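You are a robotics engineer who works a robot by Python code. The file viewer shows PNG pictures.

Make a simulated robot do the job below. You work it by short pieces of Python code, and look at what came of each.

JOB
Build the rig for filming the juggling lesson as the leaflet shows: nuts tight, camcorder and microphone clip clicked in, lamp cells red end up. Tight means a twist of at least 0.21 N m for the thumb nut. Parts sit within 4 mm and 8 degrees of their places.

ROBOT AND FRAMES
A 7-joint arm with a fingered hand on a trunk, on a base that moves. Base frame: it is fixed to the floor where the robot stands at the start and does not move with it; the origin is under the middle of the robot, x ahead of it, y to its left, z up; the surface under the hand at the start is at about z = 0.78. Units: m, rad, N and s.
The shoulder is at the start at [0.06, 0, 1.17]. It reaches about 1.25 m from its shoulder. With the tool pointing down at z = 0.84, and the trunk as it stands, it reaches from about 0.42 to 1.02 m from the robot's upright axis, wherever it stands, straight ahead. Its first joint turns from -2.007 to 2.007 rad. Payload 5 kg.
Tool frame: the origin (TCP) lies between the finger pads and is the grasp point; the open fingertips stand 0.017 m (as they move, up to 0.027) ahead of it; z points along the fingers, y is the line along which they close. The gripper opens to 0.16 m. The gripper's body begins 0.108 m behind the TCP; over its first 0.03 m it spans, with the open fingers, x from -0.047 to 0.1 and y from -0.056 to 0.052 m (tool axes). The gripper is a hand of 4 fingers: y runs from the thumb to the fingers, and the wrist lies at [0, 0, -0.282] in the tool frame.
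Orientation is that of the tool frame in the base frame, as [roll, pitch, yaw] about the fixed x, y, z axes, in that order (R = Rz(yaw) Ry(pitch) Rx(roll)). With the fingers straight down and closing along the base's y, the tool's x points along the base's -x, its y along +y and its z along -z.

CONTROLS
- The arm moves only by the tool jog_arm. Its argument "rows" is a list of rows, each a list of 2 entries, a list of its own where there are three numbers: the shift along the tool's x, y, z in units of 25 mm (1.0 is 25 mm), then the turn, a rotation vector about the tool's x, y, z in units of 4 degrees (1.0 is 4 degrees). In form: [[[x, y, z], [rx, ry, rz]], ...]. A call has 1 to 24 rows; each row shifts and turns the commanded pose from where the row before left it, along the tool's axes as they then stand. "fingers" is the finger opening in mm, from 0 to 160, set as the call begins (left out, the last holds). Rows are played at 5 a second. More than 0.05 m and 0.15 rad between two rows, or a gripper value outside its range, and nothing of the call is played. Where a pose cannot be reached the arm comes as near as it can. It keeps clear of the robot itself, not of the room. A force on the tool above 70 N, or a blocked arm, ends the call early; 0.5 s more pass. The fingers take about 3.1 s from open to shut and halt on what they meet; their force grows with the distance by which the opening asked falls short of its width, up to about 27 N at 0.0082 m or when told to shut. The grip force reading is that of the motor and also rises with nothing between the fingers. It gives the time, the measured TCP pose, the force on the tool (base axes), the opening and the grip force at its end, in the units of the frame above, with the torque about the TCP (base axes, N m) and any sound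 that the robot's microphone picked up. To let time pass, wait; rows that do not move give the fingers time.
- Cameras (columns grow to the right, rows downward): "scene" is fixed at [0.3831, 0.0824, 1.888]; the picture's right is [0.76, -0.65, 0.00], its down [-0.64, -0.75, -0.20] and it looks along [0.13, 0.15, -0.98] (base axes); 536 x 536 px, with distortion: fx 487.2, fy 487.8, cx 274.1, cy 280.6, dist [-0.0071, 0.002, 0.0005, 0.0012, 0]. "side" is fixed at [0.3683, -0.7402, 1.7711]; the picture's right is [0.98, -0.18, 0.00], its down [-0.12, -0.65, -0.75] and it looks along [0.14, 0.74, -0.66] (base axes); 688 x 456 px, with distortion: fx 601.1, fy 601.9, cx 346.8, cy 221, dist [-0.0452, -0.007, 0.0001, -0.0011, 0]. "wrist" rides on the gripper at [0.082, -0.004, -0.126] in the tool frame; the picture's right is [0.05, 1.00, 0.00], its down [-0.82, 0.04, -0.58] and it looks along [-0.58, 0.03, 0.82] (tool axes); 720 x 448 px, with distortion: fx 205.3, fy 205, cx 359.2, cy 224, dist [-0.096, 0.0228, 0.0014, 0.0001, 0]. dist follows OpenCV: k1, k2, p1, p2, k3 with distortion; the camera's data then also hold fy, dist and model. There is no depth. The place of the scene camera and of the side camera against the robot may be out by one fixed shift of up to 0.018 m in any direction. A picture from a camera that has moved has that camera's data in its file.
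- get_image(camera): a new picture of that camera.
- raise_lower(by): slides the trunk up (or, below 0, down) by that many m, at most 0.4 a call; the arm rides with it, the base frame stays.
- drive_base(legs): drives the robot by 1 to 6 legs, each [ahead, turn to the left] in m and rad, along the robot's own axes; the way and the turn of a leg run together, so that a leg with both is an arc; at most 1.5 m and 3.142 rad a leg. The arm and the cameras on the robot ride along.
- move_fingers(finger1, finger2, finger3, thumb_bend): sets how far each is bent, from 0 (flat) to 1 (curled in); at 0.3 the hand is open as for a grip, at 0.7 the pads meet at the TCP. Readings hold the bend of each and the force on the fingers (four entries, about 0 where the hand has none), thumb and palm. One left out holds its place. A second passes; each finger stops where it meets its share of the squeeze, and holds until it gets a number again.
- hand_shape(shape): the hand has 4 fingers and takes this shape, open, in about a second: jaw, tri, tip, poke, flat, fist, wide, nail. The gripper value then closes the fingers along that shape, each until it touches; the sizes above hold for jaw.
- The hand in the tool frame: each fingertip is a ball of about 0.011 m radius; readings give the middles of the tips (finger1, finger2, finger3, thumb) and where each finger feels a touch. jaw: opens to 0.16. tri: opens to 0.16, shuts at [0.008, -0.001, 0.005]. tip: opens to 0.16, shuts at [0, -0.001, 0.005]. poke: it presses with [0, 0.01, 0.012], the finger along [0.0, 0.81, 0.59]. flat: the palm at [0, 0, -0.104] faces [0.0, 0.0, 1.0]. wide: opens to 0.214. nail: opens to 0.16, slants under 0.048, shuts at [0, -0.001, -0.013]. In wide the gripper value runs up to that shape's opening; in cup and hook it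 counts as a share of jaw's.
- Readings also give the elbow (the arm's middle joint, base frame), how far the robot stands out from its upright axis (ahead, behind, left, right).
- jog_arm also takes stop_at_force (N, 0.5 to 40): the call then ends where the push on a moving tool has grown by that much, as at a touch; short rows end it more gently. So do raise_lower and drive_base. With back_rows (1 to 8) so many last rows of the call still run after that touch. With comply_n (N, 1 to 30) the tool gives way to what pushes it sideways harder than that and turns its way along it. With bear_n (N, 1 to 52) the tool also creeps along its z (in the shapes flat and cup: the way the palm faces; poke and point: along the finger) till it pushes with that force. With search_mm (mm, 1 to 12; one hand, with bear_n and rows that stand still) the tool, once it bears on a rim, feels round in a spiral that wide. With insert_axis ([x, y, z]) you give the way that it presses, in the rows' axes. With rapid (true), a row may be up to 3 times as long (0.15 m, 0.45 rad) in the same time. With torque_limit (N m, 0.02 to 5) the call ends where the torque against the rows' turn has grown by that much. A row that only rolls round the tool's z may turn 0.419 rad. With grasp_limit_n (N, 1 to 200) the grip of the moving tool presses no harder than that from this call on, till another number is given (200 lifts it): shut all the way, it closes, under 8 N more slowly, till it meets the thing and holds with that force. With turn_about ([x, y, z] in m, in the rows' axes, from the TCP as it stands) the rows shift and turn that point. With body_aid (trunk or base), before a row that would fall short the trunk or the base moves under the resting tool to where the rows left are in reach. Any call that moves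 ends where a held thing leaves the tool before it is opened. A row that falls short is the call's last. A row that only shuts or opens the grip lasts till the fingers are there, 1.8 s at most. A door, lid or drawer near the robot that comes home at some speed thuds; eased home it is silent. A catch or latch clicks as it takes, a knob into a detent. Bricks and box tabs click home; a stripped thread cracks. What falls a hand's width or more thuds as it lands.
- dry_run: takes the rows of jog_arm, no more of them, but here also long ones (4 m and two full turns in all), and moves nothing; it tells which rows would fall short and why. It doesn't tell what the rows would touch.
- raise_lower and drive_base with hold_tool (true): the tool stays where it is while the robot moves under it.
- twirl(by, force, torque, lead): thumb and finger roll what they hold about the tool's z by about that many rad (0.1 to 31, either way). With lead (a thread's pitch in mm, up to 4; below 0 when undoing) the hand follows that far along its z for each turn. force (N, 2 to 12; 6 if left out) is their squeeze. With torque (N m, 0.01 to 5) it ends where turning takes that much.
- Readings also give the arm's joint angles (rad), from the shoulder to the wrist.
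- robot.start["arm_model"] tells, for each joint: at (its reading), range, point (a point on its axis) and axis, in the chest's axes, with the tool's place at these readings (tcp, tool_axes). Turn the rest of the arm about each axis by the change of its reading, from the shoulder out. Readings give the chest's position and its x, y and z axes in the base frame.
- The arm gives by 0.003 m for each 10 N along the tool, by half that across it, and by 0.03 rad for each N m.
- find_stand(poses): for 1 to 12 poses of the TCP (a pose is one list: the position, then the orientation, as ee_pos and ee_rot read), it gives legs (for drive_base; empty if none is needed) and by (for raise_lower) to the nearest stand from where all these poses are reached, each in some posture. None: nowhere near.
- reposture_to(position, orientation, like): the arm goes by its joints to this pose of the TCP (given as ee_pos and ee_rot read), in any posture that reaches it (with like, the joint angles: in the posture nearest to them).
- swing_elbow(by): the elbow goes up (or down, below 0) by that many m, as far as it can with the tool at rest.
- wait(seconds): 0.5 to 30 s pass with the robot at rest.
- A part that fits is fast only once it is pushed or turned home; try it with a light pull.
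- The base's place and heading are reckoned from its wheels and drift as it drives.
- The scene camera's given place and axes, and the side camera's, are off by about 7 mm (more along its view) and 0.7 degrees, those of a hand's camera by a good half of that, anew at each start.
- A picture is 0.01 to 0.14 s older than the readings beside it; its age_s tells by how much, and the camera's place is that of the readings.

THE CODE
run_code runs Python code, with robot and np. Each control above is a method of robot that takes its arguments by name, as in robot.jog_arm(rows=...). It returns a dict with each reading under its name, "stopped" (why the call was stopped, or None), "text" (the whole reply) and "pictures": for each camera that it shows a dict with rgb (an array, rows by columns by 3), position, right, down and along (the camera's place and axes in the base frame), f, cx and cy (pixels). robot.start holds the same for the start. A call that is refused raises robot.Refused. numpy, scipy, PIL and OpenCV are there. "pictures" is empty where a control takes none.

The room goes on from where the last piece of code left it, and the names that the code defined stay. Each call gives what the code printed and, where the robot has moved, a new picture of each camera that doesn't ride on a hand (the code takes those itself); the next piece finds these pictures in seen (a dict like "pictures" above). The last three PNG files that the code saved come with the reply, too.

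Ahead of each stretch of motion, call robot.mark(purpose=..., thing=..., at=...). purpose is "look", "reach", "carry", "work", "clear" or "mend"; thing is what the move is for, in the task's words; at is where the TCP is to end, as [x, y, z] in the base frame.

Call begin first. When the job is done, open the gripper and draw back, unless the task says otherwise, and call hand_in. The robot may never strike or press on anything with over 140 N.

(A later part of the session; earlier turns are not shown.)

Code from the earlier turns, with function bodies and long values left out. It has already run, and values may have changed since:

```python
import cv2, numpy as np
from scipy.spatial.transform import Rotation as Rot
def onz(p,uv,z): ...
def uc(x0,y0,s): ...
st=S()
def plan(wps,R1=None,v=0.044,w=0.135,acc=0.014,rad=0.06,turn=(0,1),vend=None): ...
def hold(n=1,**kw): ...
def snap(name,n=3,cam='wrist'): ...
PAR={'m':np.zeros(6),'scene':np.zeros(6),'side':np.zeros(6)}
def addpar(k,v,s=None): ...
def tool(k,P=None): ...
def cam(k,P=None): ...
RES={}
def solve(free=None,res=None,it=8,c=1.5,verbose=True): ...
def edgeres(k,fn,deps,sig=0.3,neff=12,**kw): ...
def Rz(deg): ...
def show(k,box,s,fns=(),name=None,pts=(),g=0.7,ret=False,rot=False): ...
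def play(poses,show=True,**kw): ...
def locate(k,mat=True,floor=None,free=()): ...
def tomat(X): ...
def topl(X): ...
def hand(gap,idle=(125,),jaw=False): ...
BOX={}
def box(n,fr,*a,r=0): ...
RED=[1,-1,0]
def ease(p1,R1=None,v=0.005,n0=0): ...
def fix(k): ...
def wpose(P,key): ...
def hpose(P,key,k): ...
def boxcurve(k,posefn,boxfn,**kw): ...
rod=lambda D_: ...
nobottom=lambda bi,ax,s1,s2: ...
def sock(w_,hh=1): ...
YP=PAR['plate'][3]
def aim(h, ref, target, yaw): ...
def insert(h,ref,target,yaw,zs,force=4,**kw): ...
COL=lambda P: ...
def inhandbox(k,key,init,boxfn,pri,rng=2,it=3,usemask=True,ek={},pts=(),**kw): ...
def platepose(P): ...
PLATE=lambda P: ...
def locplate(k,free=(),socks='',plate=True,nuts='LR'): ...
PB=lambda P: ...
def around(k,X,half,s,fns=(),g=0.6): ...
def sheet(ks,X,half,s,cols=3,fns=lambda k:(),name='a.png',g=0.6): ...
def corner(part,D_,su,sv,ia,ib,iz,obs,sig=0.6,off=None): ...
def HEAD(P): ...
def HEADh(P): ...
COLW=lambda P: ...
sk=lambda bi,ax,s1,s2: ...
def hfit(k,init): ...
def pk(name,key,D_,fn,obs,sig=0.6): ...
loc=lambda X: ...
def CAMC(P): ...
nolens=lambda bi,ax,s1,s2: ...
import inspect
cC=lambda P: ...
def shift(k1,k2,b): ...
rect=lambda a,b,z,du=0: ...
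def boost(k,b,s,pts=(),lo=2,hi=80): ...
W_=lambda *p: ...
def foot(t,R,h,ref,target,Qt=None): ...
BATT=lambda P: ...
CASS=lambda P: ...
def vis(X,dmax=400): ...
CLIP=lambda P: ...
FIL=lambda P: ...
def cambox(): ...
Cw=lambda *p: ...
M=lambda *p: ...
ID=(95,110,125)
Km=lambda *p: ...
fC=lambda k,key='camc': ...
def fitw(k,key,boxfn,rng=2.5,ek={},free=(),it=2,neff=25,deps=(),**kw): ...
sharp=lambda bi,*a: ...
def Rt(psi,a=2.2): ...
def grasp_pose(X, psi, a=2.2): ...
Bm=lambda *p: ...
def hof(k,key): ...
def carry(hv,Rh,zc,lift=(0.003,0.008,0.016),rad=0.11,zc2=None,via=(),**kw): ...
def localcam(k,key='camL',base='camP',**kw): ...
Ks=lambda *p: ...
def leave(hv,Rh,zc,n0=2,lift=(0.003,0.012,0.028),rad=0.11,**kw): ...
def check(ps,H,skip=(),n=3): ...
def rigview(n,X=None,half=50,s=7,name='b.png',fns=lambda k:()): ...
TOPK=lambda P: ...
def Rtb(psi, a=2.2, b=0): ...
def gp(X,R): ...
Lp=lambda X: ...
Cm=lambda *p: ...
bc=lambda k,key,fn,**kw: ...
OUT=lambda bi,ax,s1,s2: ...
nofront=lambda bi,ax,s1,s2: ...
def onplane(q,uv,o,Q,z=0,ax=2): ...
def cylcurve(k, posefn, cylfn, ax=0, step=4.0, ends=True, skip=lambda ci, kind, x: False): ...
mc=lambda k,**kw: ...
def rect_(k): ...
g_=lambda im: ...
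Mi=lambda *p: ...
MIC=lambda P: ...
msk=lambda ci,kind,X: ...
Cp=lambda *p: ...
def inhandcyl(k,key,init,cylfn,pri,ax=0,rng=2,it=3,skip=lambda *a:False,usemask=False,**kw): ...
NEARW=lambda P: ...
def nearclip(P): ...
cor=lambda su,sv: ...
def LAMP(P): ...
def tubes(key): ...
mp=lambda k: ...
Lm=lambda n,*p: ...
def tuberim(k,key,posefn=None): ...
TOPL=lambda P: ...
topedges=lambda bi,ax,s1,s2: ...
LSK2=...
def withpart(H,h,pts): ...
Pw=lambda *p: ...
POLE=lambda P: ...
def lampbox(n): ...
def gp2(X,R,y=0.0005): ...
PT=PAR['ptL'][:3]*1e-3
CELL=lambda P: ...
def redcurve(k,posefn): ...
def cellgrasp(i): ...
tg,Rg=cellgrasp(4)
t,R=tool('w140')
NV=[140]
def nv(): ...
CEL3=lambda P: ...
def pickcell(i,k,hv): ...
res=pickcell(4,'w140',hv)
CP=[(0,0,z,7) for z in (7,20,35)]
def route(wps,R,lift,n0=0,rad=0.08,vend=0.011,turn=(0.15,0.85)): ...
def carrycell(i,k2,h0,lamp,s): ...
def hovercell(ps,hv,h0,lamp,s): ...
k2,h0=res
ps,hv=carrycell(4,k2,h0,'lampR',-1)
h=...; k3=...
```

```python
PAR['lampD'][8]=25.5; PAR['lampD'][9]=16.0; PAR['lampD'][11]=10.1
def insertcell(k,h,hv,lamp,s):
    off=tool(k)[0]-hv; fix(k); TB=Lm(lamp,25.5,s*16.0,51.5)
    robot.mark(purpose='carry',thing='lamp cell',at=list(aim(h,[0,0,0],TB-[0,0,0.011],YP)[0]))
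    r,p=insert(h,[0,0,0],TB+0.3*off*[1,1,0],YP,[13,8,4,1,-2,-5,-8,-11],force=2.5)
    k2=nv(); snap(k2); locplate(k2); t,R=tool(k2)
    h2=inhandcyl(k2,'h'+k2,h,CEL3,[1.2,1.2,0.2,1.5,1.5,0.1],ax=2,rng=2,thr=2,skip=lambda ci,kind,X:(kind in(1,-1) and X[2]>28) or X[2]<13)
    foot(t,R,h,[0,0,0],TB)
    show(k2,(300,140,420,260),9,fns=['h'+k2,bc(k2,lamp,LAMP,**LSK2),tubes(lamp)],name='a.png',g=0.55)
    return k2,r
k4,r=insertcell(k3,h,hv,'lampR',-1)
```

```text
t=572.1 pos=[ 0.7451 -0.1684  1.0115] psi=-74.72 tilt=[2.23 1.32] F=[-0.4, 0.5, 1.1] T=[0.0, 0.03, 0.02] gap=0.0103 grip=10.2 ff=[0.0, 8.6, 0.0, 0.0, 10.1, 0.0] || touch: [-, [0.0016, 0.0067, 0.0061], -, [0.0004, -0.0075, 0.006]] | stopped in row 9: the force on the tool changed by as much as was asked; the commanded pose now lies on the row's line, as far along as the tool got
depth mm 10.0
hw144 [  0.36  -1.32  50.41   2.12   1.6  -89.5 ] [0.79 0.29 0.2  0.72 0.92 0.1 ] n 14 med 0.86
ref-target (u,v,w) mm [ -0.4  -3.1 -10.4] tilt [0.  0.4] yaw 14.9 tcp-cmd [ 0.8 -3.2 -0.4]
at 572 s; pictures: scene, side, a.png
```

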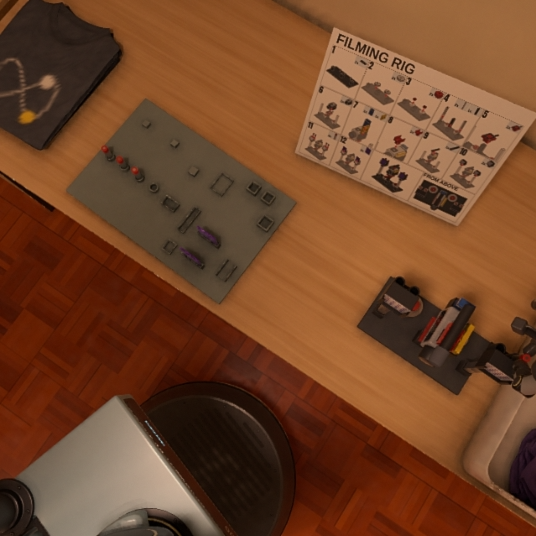

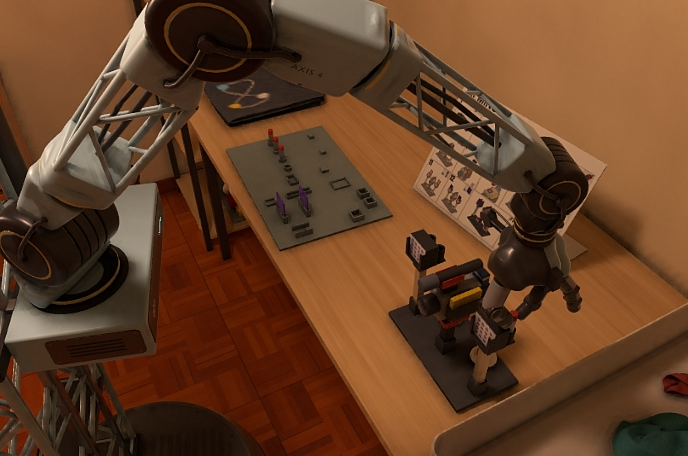

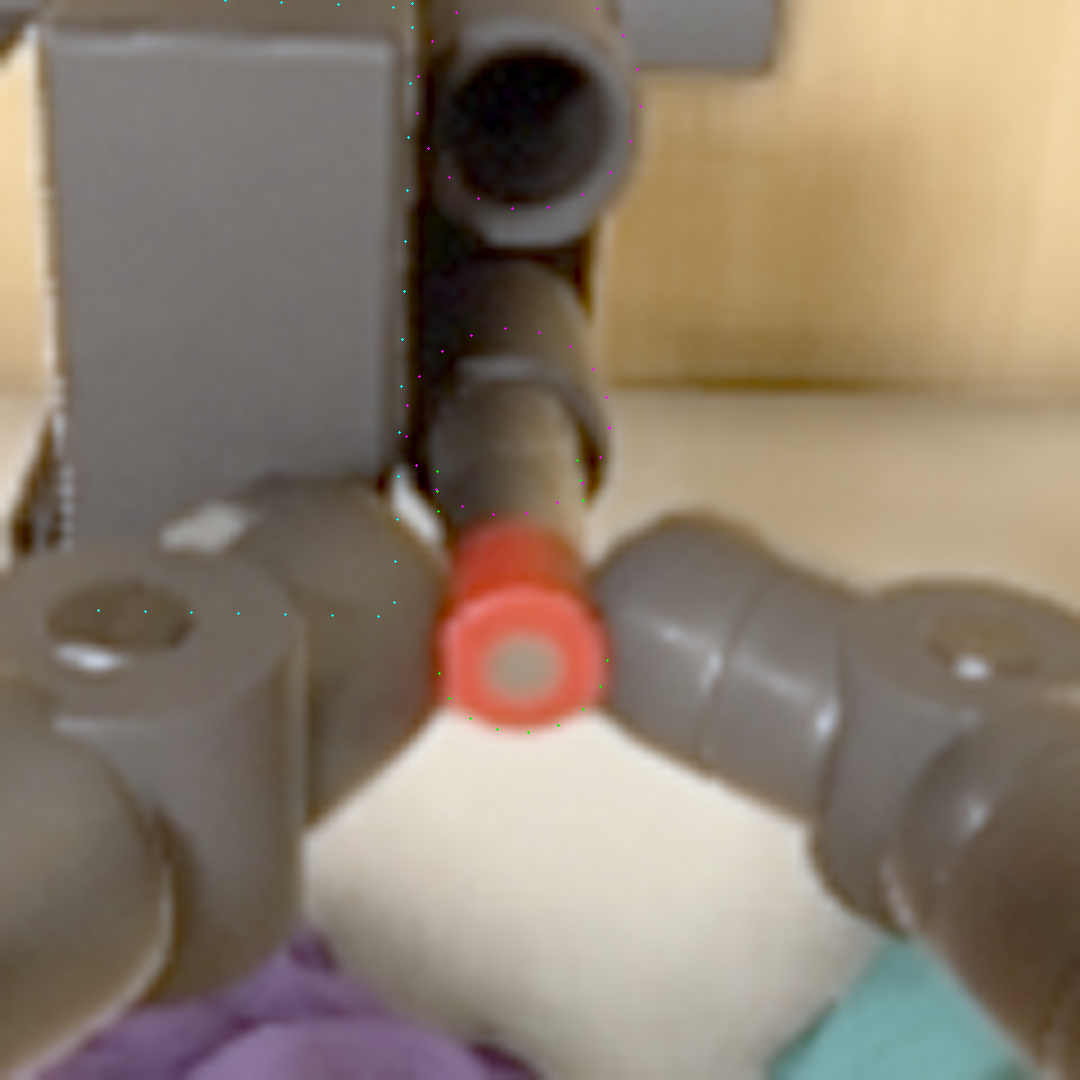

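```python
def releasecell(k,lamp,s,back=0):
    fix(k); p0=st.p.copy(); ev=Rz(YP)[:,1]
    robot.mark(purpose='clear',thing='lamp cell',at=list(p0+[0,0,0.03]))
    if back: play([(p0+ev*back*1e-3+[0,0,0.0015],st.R)]*2); p0=st.p.copy()
    r=play([(p0+[0,0,z],st.R) for z in (0.0003,0.001,0.005,0.016,0.03)],fingers=27)
    k2=nv(); snap(k2); locplate(k2)
    addpar(lamp,PAR[lamp],[1,1,0.3,1,1,1])
    for kk in [x for x in RES if x.startswith(f'e_{lamp}_')]: RES.pop(kk)
    fitw(k2,lamp,LAMP,ek=LSK2,thr=1.5); print(topl(PAR[lamp][:3]*1e-3))
    key=f'{lamp}c{s}'; addpar(key,[*(Lm(lamp,25.5,s*16,23.5)*1e3),YP,0,0],[0.3,0.3,6,0.01,0.7,0.7])
    for it in range(3):
        RES[f'e_{key}']=edgeres(k2,redcurve(k2,lambda P:wpose(P,key)),[key],rng=3,neff=20,chan=RED,thr=4); solve(free=[key],verbose=False)
    o,Q=wpose(PAR,lamp); print('cell bottom in lamp frame',((PAR[key][:3]*1e-3-o)@Q*1e3).round(1),solve.sd[key].round(1))
    show(k2,(300,120,420,240),9,fns=[redcurve(k2,lambda P:wpose(P,key)),bc(k2,lamp,LAMP,**LSK2),tubes(lamp)],name='a.png',g=0.55)
    c=topl(PAR[key][:3]*1e-3); box(key,'pl',c[0],c[0],c[1],c[1],c[2],c[2]+46,r=7)
    return k2
k5=releasecell(k4,'lampR',-1,back=1.5); rigview(145,Lm('lampR',10,0,50),35,10)
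```

```text
t=572.5 pos=[ 0.7458 -0.1674  1.0119] psi=-74.72 tilt=[2.23 1.32] F=[-0.5, 0.1, -0.7] T=[-0.01, 0.02, 0.0] gap=0.0103 grip=9.6 ff=[0.0, 8.4, 0.0, 0.0, 8.6, 0.0] || touch: [-, [0.0011, 0.0073, 0.0062], -, [0.0012, -0.0071, 0.0043]]
t=575.1 pos=[ 0.7457 -0.168   1.0426] psi=-74.72 tilt=[2.34 1.35] F=[0.0, 0.1, 0.5] T=[0.01, 0.01, 0.02] gap=0.0271 grip=0.0 ff=[0.2, 0.0, 0.0, 0.0, 0.0, 0.1]
lampR [ 716.66 -157.5   919.95   14.88    0.19    2.55] [0.35 0.31 0.29 0.29 0.27 0.33] n 48 med 0.75
[ -12.1453 -107.5995  129.8769]
cell bottom in lamp frame [ 25.9 -16.1  24.3] [0.3 0.3 1.2 0.  0.6 0.4]
at 575 s; pictures: scene, side, a.png, b.png
```

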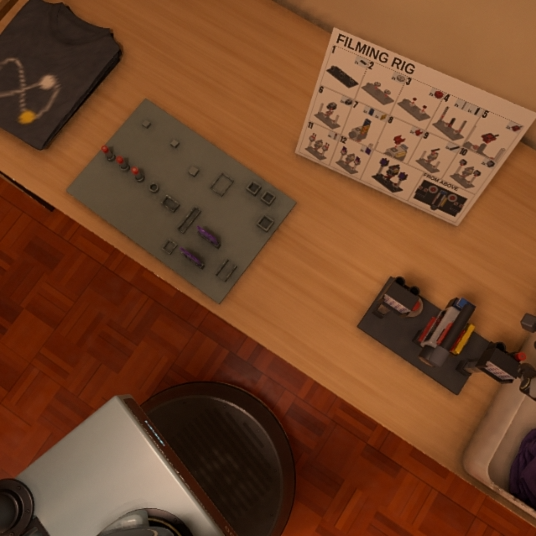

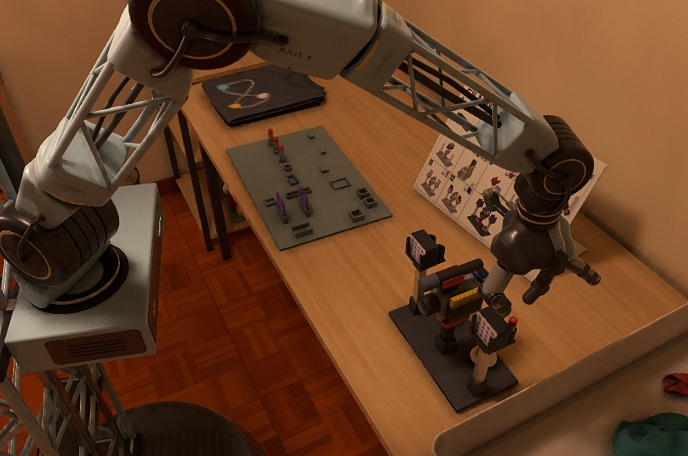

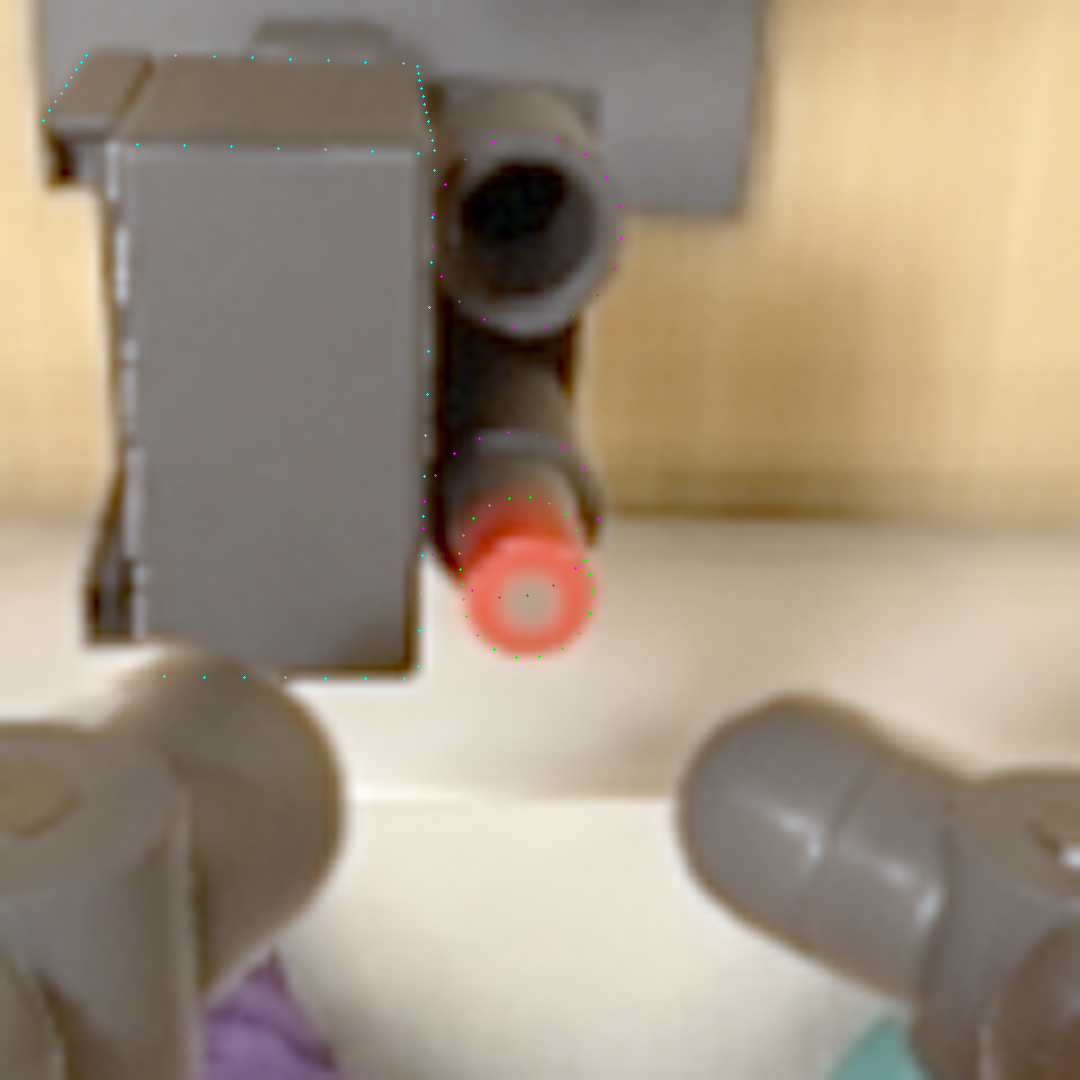

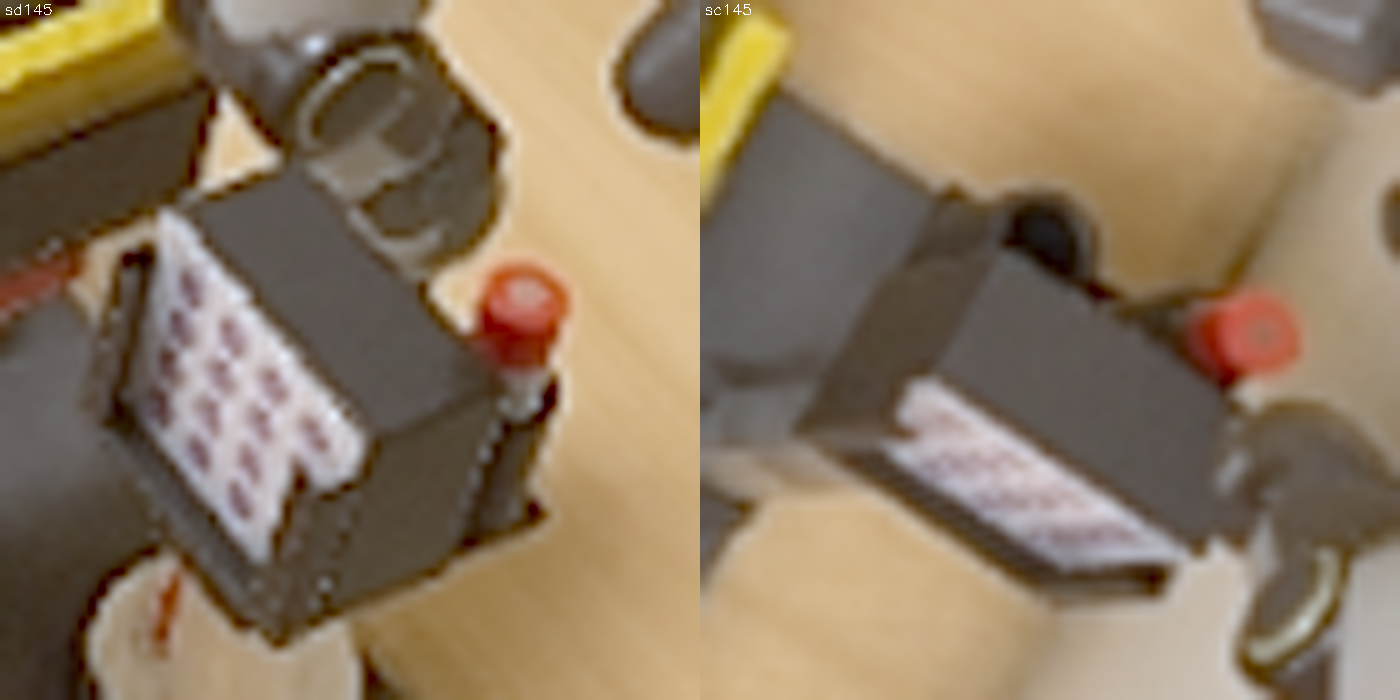

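```python
def tocell(i,k,lamp):
    tg,Rg=cellgrasp(i); hv=tg+[0,0,0.027]; fix(k)
    wps=([np.r_[Pw(12,-50,0)[:2],1.068],np.r_[Pw(10,60,0)[:2],1.068]] if lamp=='lampR' else [np.r_[Pw(8,200,0)[:2],1.045]])+[np.r_[hv[:2],0.94],hv]
    ps=route(wps,Rg,(),rad=0.07); check(ps,hand(27,ID),n=4)
    robot.mark(purpose='reach',thing='lamp cell',at=list(tg))
    r=play(ps); k=nv(); snap(k); locate(k); print('tcp-hover (u,v,w)',((tool(k)[0]-hv)@Rz(13.7)*1e3).round(1))
    show(k,(280,100,440,260),5,fns=[redcurve(k,lambda P:wpose(P,'C%d'%i))],name='b.png',g=0.7)
    return k,hv
k,hv=tocell(3,k5,'lampR')
res=pickcell(3,k,hv)
```

```text
rows 24
[(18.4, 'cell3', 'th', 23), (30.8, 'micP', 'th', 3), (37.4, 'lampR', 'th', 1), (43.7, 'lampL', 'th', 7)]
t=580.3 pos=[0.4356 0.649  0.8643] psi=-75.61 tilt=[2.61 0.79] F=[-0.1, 0.3, 0.8] T=[0.0, -0.01, 0.0] gap=0.0271 grip=0.0 ff=[0.0, 0.0, 0.1, 0.1, 0.0, 0.0]
tcp-hover (u,v,w) [-4.7  1.1  1.1]
t=582.4 pos=[0.4386 0.6479 0.8367] psi=-76.07 tilt=[2.62 0.77] F=[-0.3, -0.8, 0.6] T=[-0.01, -0.01, -0.01] gap=0.0255 grip=0.0 ff=[0.1, 0.0, 0.0, 0.0, 0.0, 0.1]
tcp-tg [-0.6 -1.6  0.6]
t=583.4 pos=[0.4399 0.6484 0.8378] psi=-76.07 tilt=[2.51 0.74] F=[0.1, 0.0, 0.9] T=[-0.04, -0.01, 0.01] gap=0.0091 grip=10.0 ff=[0.0, 2.1, 0.0, 0.1, 1.9, 0.0] || mean force: [-0.01, -0.08, 0.39] | touch: [-, [0.0007, 0.0067, 0.0079], -, [-0.0002, -0.0064, 0.0043]]
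tcp-tg [-0.6 -0.1  1.3]
[  0.07  -0.71  50.92   1.89   1.79 -89.88]
at 583 s; pictures: scene, side, b.png, a.png
```

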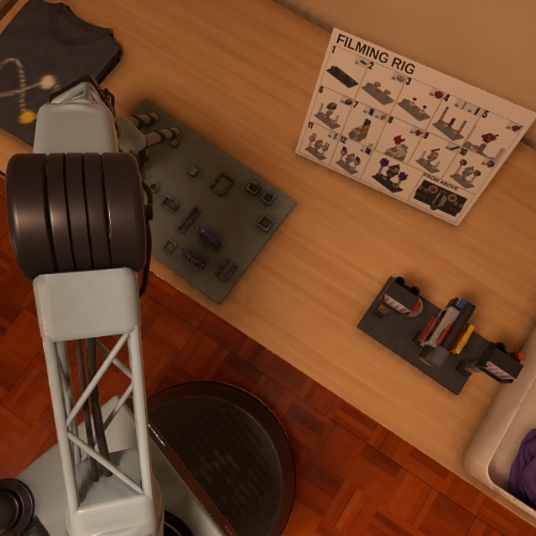

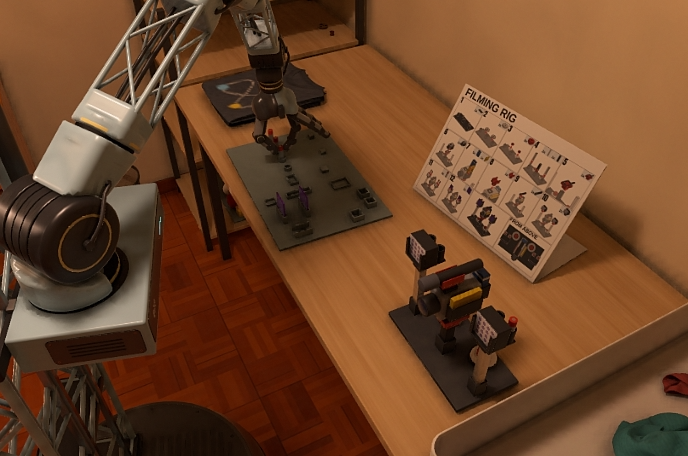

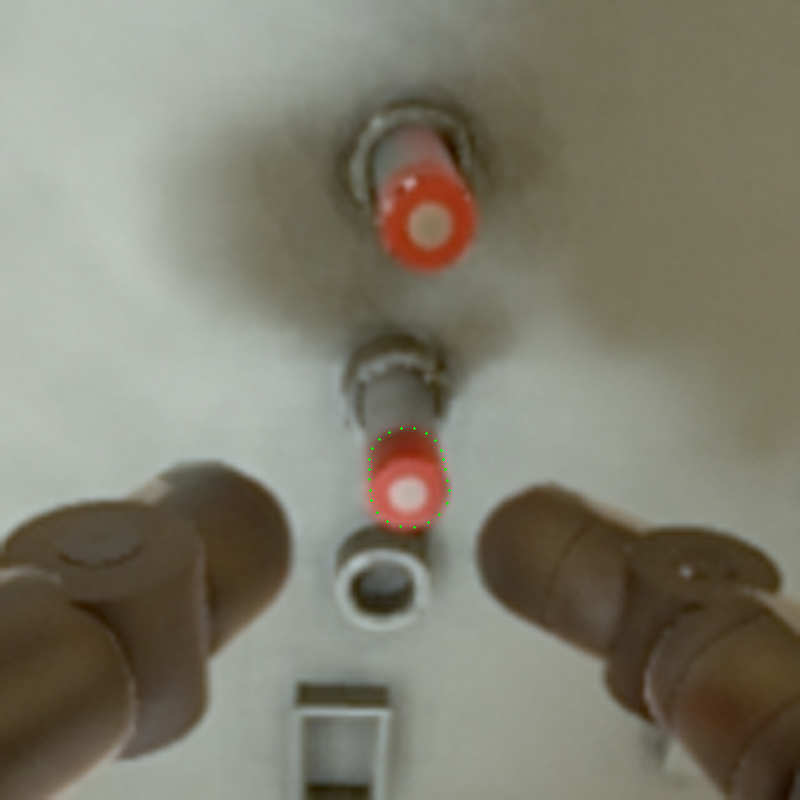

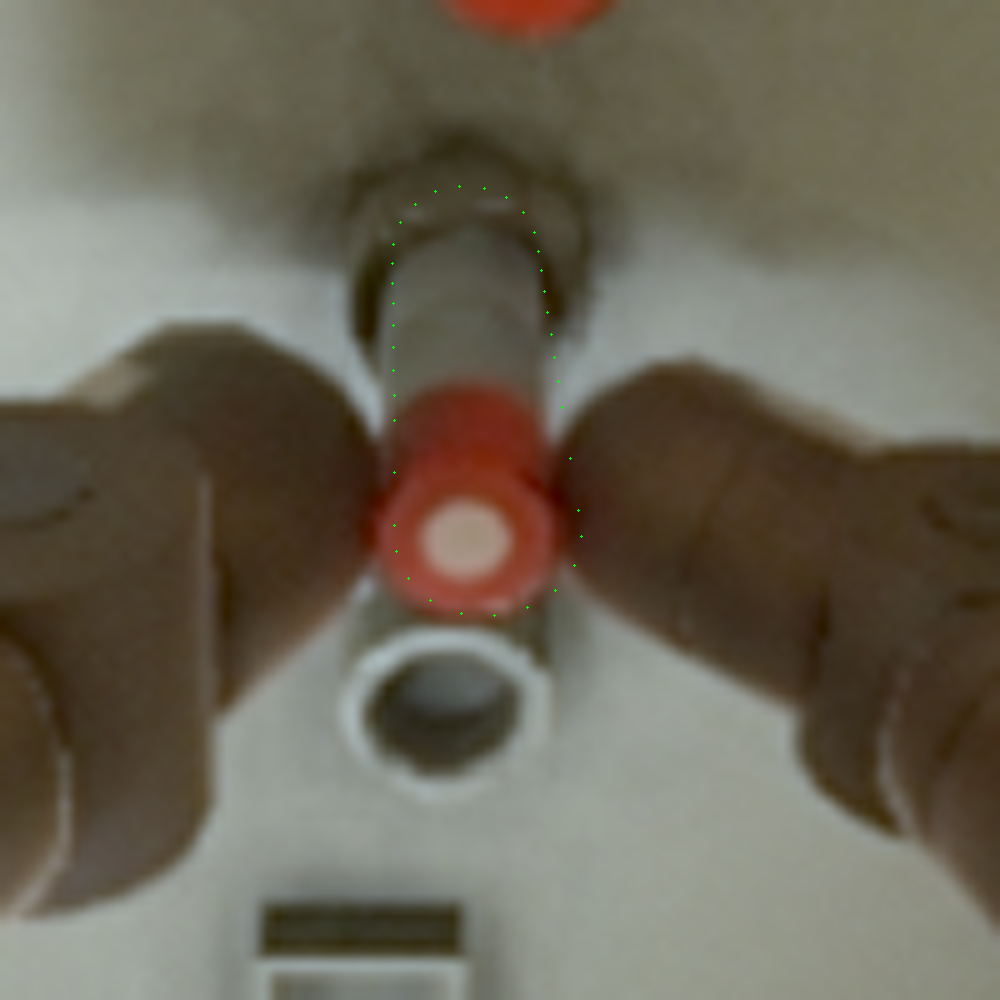

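```python
k2,h0=res
r=hold(3)
kk=nv(); snap(kk,2); locate(kk); h0=hof(kk,'C3')
h1=inhandcyl(kk,'h'+kk,h0,CEL3,[0.4,0.4,0.2,1.5,1.5,0.1],ax=2,rng=2,thr=2,skip=lambda ci,kind,X:(kind in(1,-1) and X[2]>32) or X[2]<14)
if r['finger forces'][1]>6:
    ps,hv=carrycell(3,kk,h1,'lampR',1)
    if len(ps)<=24: k3,h=hovercell(ps,hv,h1,'lampR',1)
```

```text
t=584.4 pos=[0.4398 0.6484 0.8373] psi=-76.07 tilt=[2.51 0.74] F=[0.5, -0.3, -0.2] T=[-0.02, 0.0, -0.01] gap=0.011 grip=10.2 ff=[0.0, 8.8, 0.0, 0.0, 8.8, 0.0] || mean force: [0.26, 0.11, 0.14] | touch: [-, [0.0009, 0.0059, 0.0055], -, [0.0, -0.0083, 0.0034]]
hw149 [ -0.08  -0.93  50.24  -0.04   0.6  -89.87] [0.37 0.2  0.2  0.47 0.5  0.1 ] n 17 med 1.45
rows 24
[(9.8, 'table', 'part', 1), (16.2, 'lampR', 'part', 23), (28.6, 'micP', 'part', 19), (29.9, 'cell2', 'part', 2), (33.0, 'lampL', 'part', 16)]
t=589.6 pos=[ 0.7455 -0.1327  1.0494] psi=-75.14 tilt=[ 0.51 -0.46] F=[0.1, -0.4, -0.8] T=[0.02, 0.01, 0.0] gap=0.011 grip=10.3 ff=[0.1, 8.8, 0.1, 0.0, 8.8, 0.0] || touch: [-, [0.0007, 0.0068, 0.006], -, [-0.0004, -0.0066, 0.0036]]
hw150 [ -0.55  -1.8   50.24   2.61   0.76 -89.87] [0.17 0.11 0.2  0.28 0.26 0.1 ] n 30 med 0.62
lampR [ 715.8  -156.98  920.09   15.09   -0.2     4.17] [0.38 0.31 0.29 0.47 0.26 0.33] n 40 med 0.63
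[ -12.8435 -106.8744  130.0147]
ref-target (u,v,w) mm [ 3.6 -0.3 30.1] tilt [1.2 2.1] yaw 14.8 tcp-cmd [2.  1.9 4. ]
at 590 s; pictures: scene, side, a.png
```

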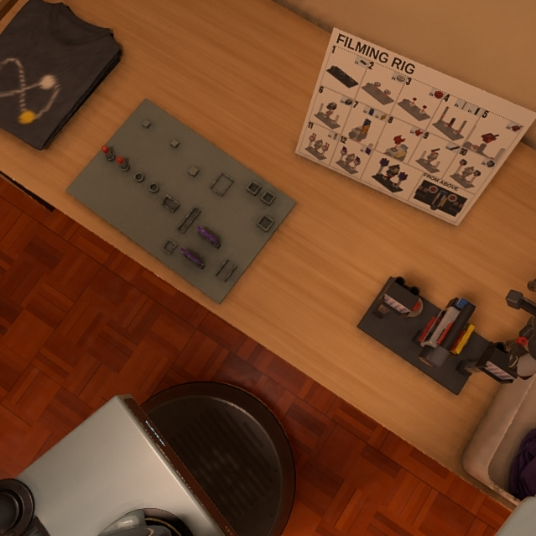

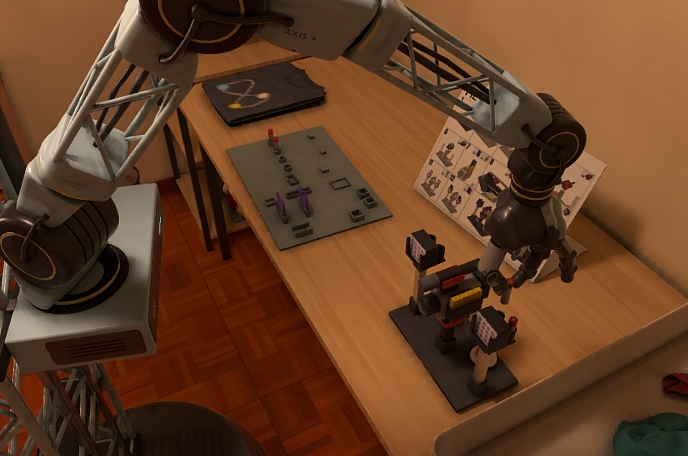

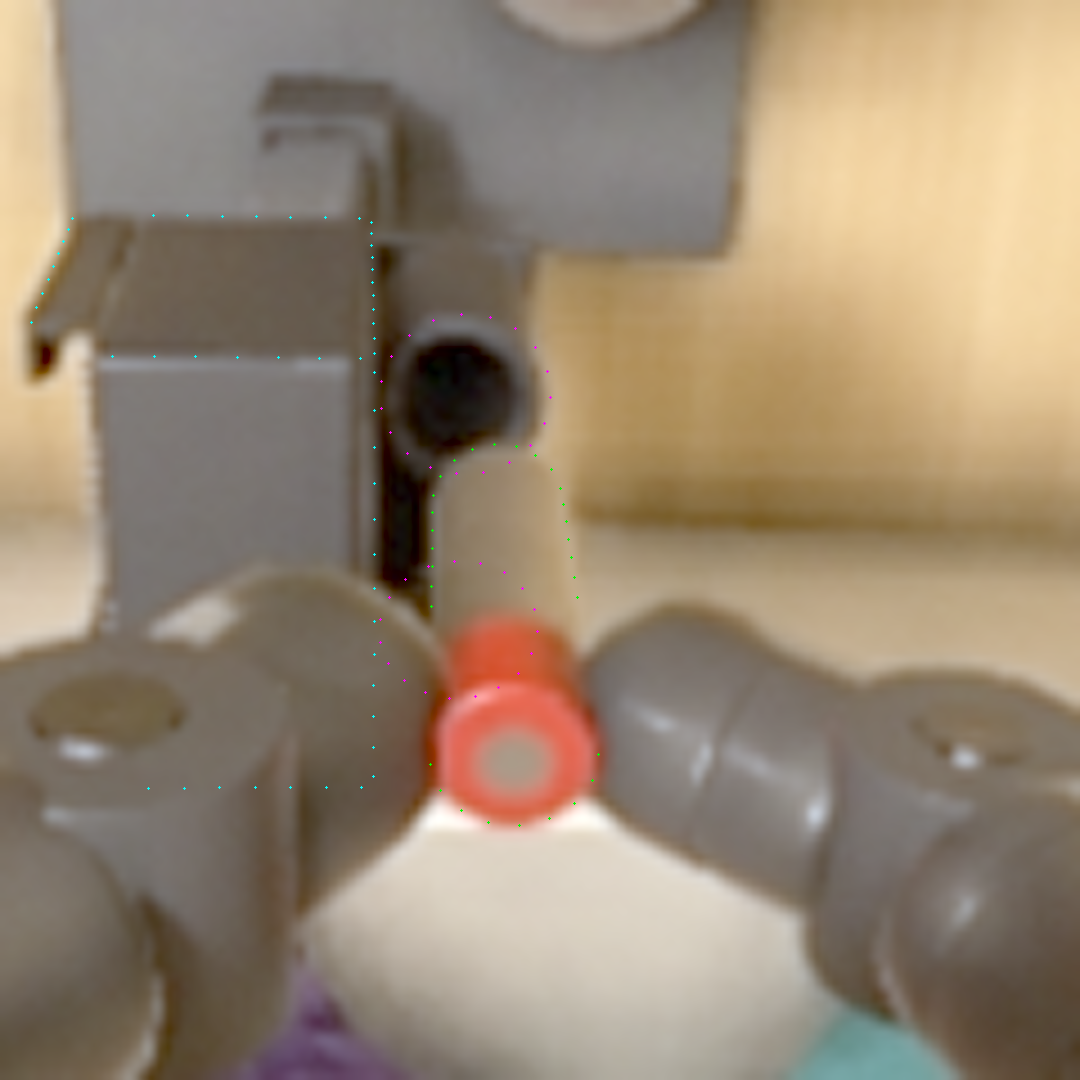

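```python
def insertcell(k,h,hv,lamp,s,TB,depth=9):
    off=tool(k)[0]-hv; fix(k)
    robot.mark(purpose='carry',thing='lamp cell',at=list(aim(h,[0,0,0],TB-[0,0,depth*1e-3],YP)[0]))
    r,p=insert(h,[0,0,0],TB+0.3*off*[1,1,0],YP,[14,8,4,1,-2,-4.5,-7,-depth],force=2.5)
    k2=nv(); snap(k2); locplate(k2); t,R=tool(k2)
    h2=inhandcyl(k2,'h'+k2,h,CEL3,[1.2,1.2,0.2,1.5,1.5,0.1],ax=2,rng=2,thr=2,skip=lambda ci,kind,X:(kind in(1,-1) and X[2]>28) or X[2]<13)
    foot(t,R,h,[0,0,0],TB)
    show(k2,(300,140,420,260),9,fns=['h'+k2,bc(k2,lamp,LAMP,**LSK2),tubes(lamp)],name='a.png',g=0.55)
    return k2,r
TB=onz(cam(k3),uc(300,130,9)(459,392),0.9198+0.0515-0.0011); print(topl(TB),topl(Lm('lampR',25.5,16,51.5)))
k4,r=insertcell(k3,h,hv,'lampR',1,TB)
```

```text
[ 15.4182 -90.9892 180.1291] [ 16.2058 -91.5608 179.8156]
t=592.2 pos=[ 0.7396 -0.1338  1.0109] psi=-74.73 tilt=[1.82 1.51] F=[-0.3, -0.5, -0.9] T=[0.01, 0.0, -0.02] gap=0.011 grip=10.1 ff=[0.0, 8.9, 0.0, 0.0, 9.0, 0.0] || touch: [-, [0.0012, 0.0073, 0.0056], -, [-0.0004, -0.0069, 0.0041]]
depth mm 9.0
hw151 [ -0.54  -2.37  50.22   3.03   2.08 -89.87] [0.78 0.27 0.2  0.69 0.91 0.1 ] n 15 med 0.66
ref-target (u,v,w) mm [ 0.4  0.3 -9.8] tilt [0.  0.1] yaw 15.1 tcp-cmd [-0.3 -0.1 -0.8]
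at 592 s; pictures: scene, side, a.png
```

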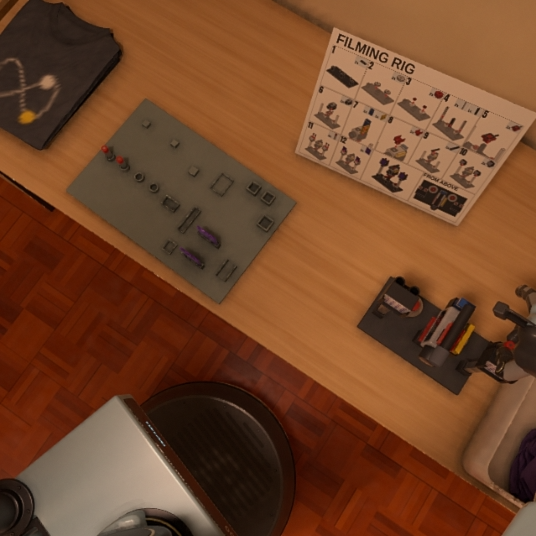

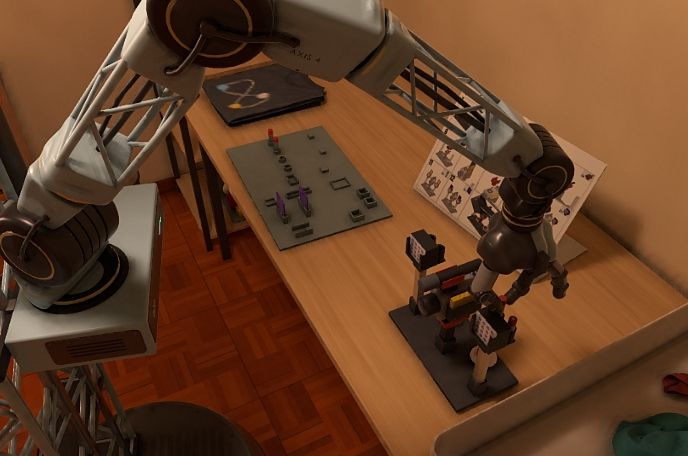

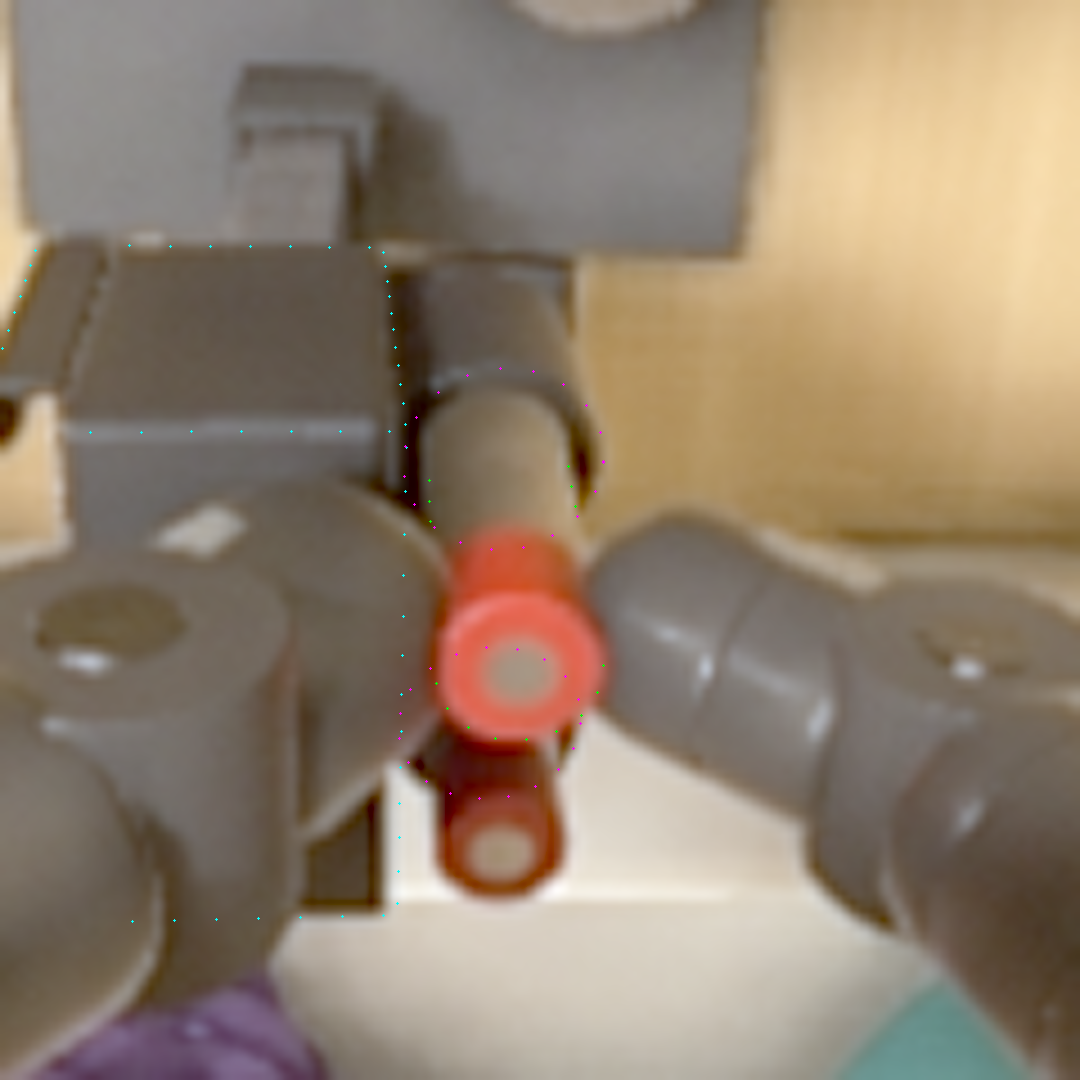

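```python
PAR['lampR'][5]=2.5
k5=releasecell(k4,'lampR',1); rigview(152,Lm('lampR',10,0,50),35,10)
```

```text
t=594.7 pos=[ 0.7398 -0.1343  1.0417] psi=-74.73 tilt=[1.82 1.51] F=[0.7, 0.9, -0.6] T=[0.0, -0.04, -0.03] gap=0.0282 grip=0.0 ff=[0.1, 0.0, 0.1, 0.0, 0.1, 0.0]
lampR [ 717.01 -157.17  920.02   14.64   -0.54    2.88] [0.34 0.3  0.28 0.32 0.26 0.31] n 47 med 0.41
[ -11.7239 -107.3729  129.9532]
cell bottom in lamp frame [25.7 16.1 25.4] [0.3 0.3 1.2 0.  0.6 0.4]
at 595 s; pictures: scene, side, a.png, b.png
```

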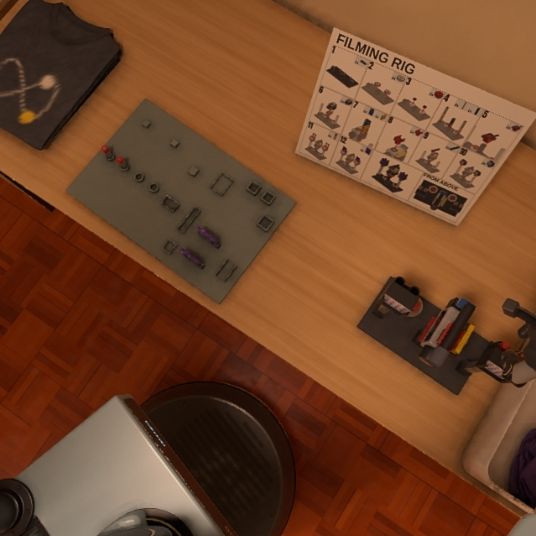

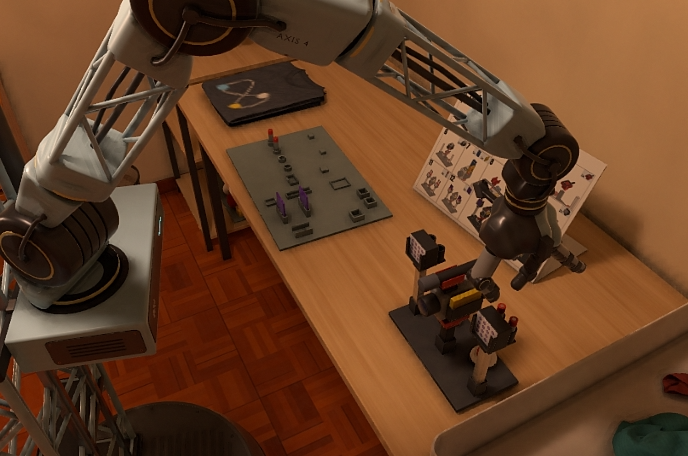

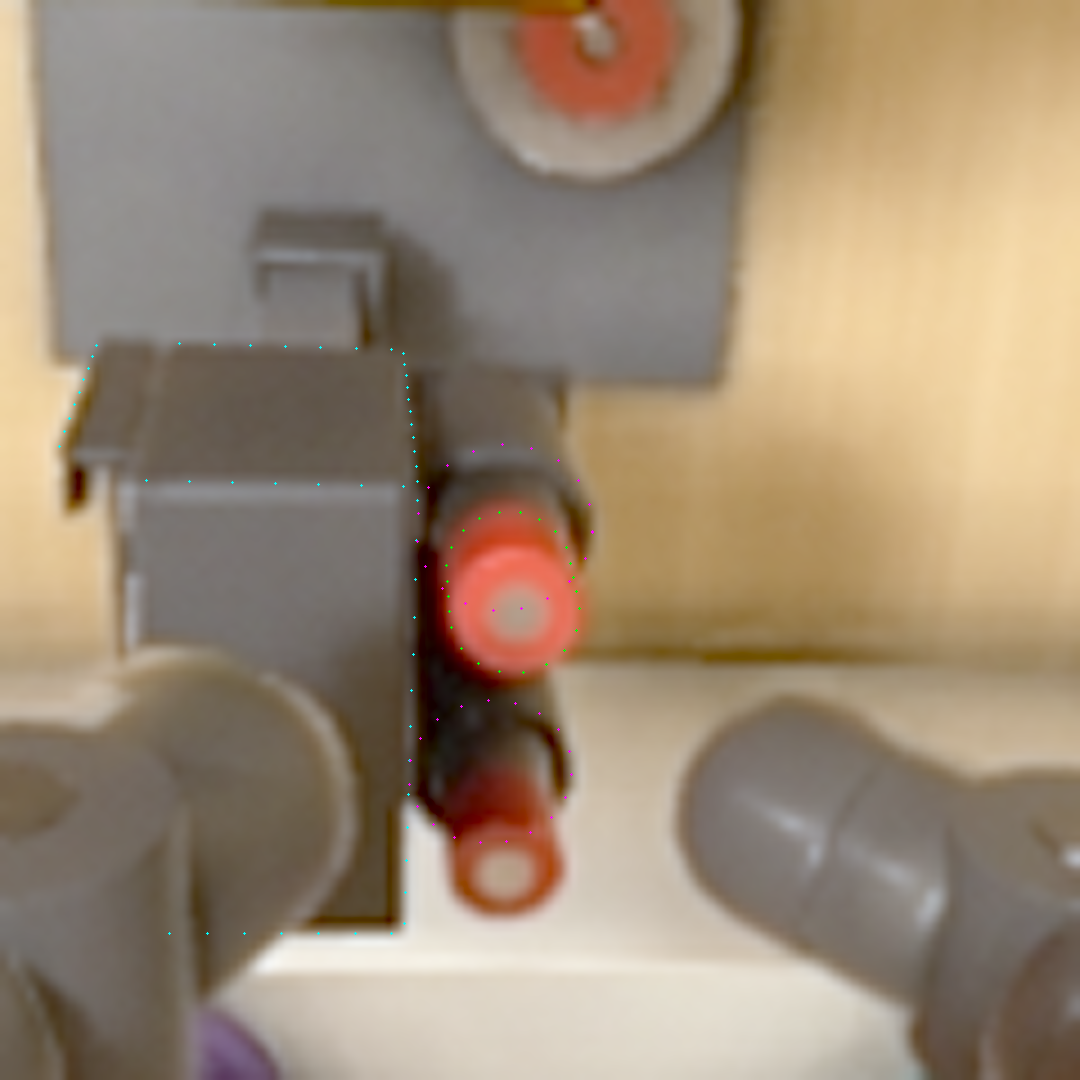

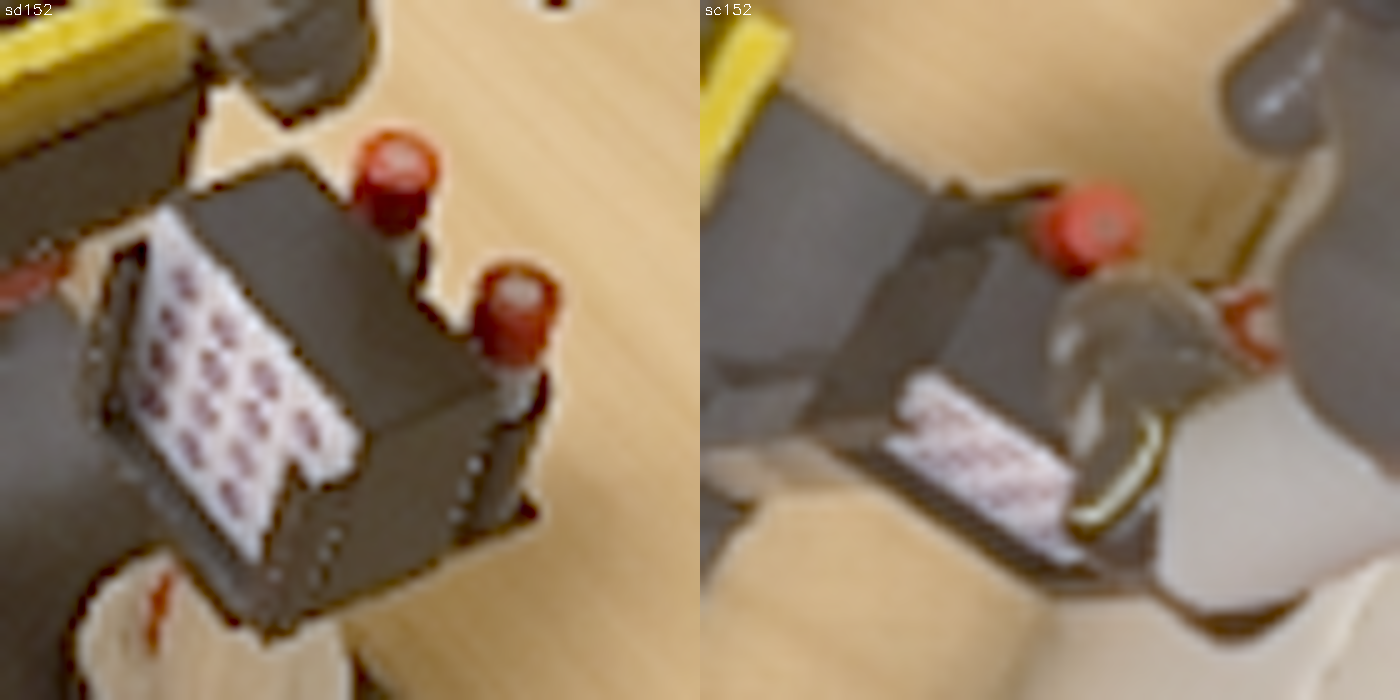

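```python
src=inspect.getsource(pickcell).replace("st.R)]*3,fingers=0","st.R)]*(6 if d.any() else 3),fingers=0"); exec(src)
k,hv=tocell(2,k5,'lampR')
res=pickcell(2,k,hv)
```

```text
rows 24
[(18.4, 'cell2', 'th', 23), (30.7, 'micP', 'th', 3), (39.9, 'lampR', 'th', 1), (44.9, 'lampL', 'th', 6)]
t=600.1 pos=[0.4295 0.6917 0.8639] psi=-76.07 tilt=[2.87 0.71] F=[0.4, 0.5, 0.1] T=[0.03, 0.02, -0.02] gap=0.0279 grip=0.1 ff=[0.0, 0.0, 0.0, 0.0, 0.0, 0.1]
tcp-hover (u,v,w) [-0.2 -0.3  0.8]
t=601.4 pos=[0.4324 0.6936 0.8368] psi=-76.12 tilt=[2.72 0.61] F=[0.7, 0.6, 0.5] T=[0.03, 0.0, 0.0] gap=0.0255 grip=0.1 ff=[0.0, 0.0, 0.0, 0.0, 0.1, 0.0]
tcp-tg [ 2.2  0.1 -0.8]
t=603.1 pos=[0.4287 0.6935 0.8351] psi=-76.01 tilt=[2.76 0.69] F=[-0.4, 0.2, 0.5] T=[0.01, 0.01, -0.02] gap=0.0119 grip=9.7 ff=[0.1, 8.2, 0.0, 0.0, 8.3, 0.1] || mean force: [0.01, -0.21, 0.31] | touch: [-, [0.0004, 0.0065, 0.0052], -, [0.0, -0.0072, 0.0042]]
tcp-tg [-0.   0.1 -1.1]
[  0.03  -1.36  48.5    1.99   2.16 -89.88]
at 603 s; pictures: scene, side, b.png, a.png
```

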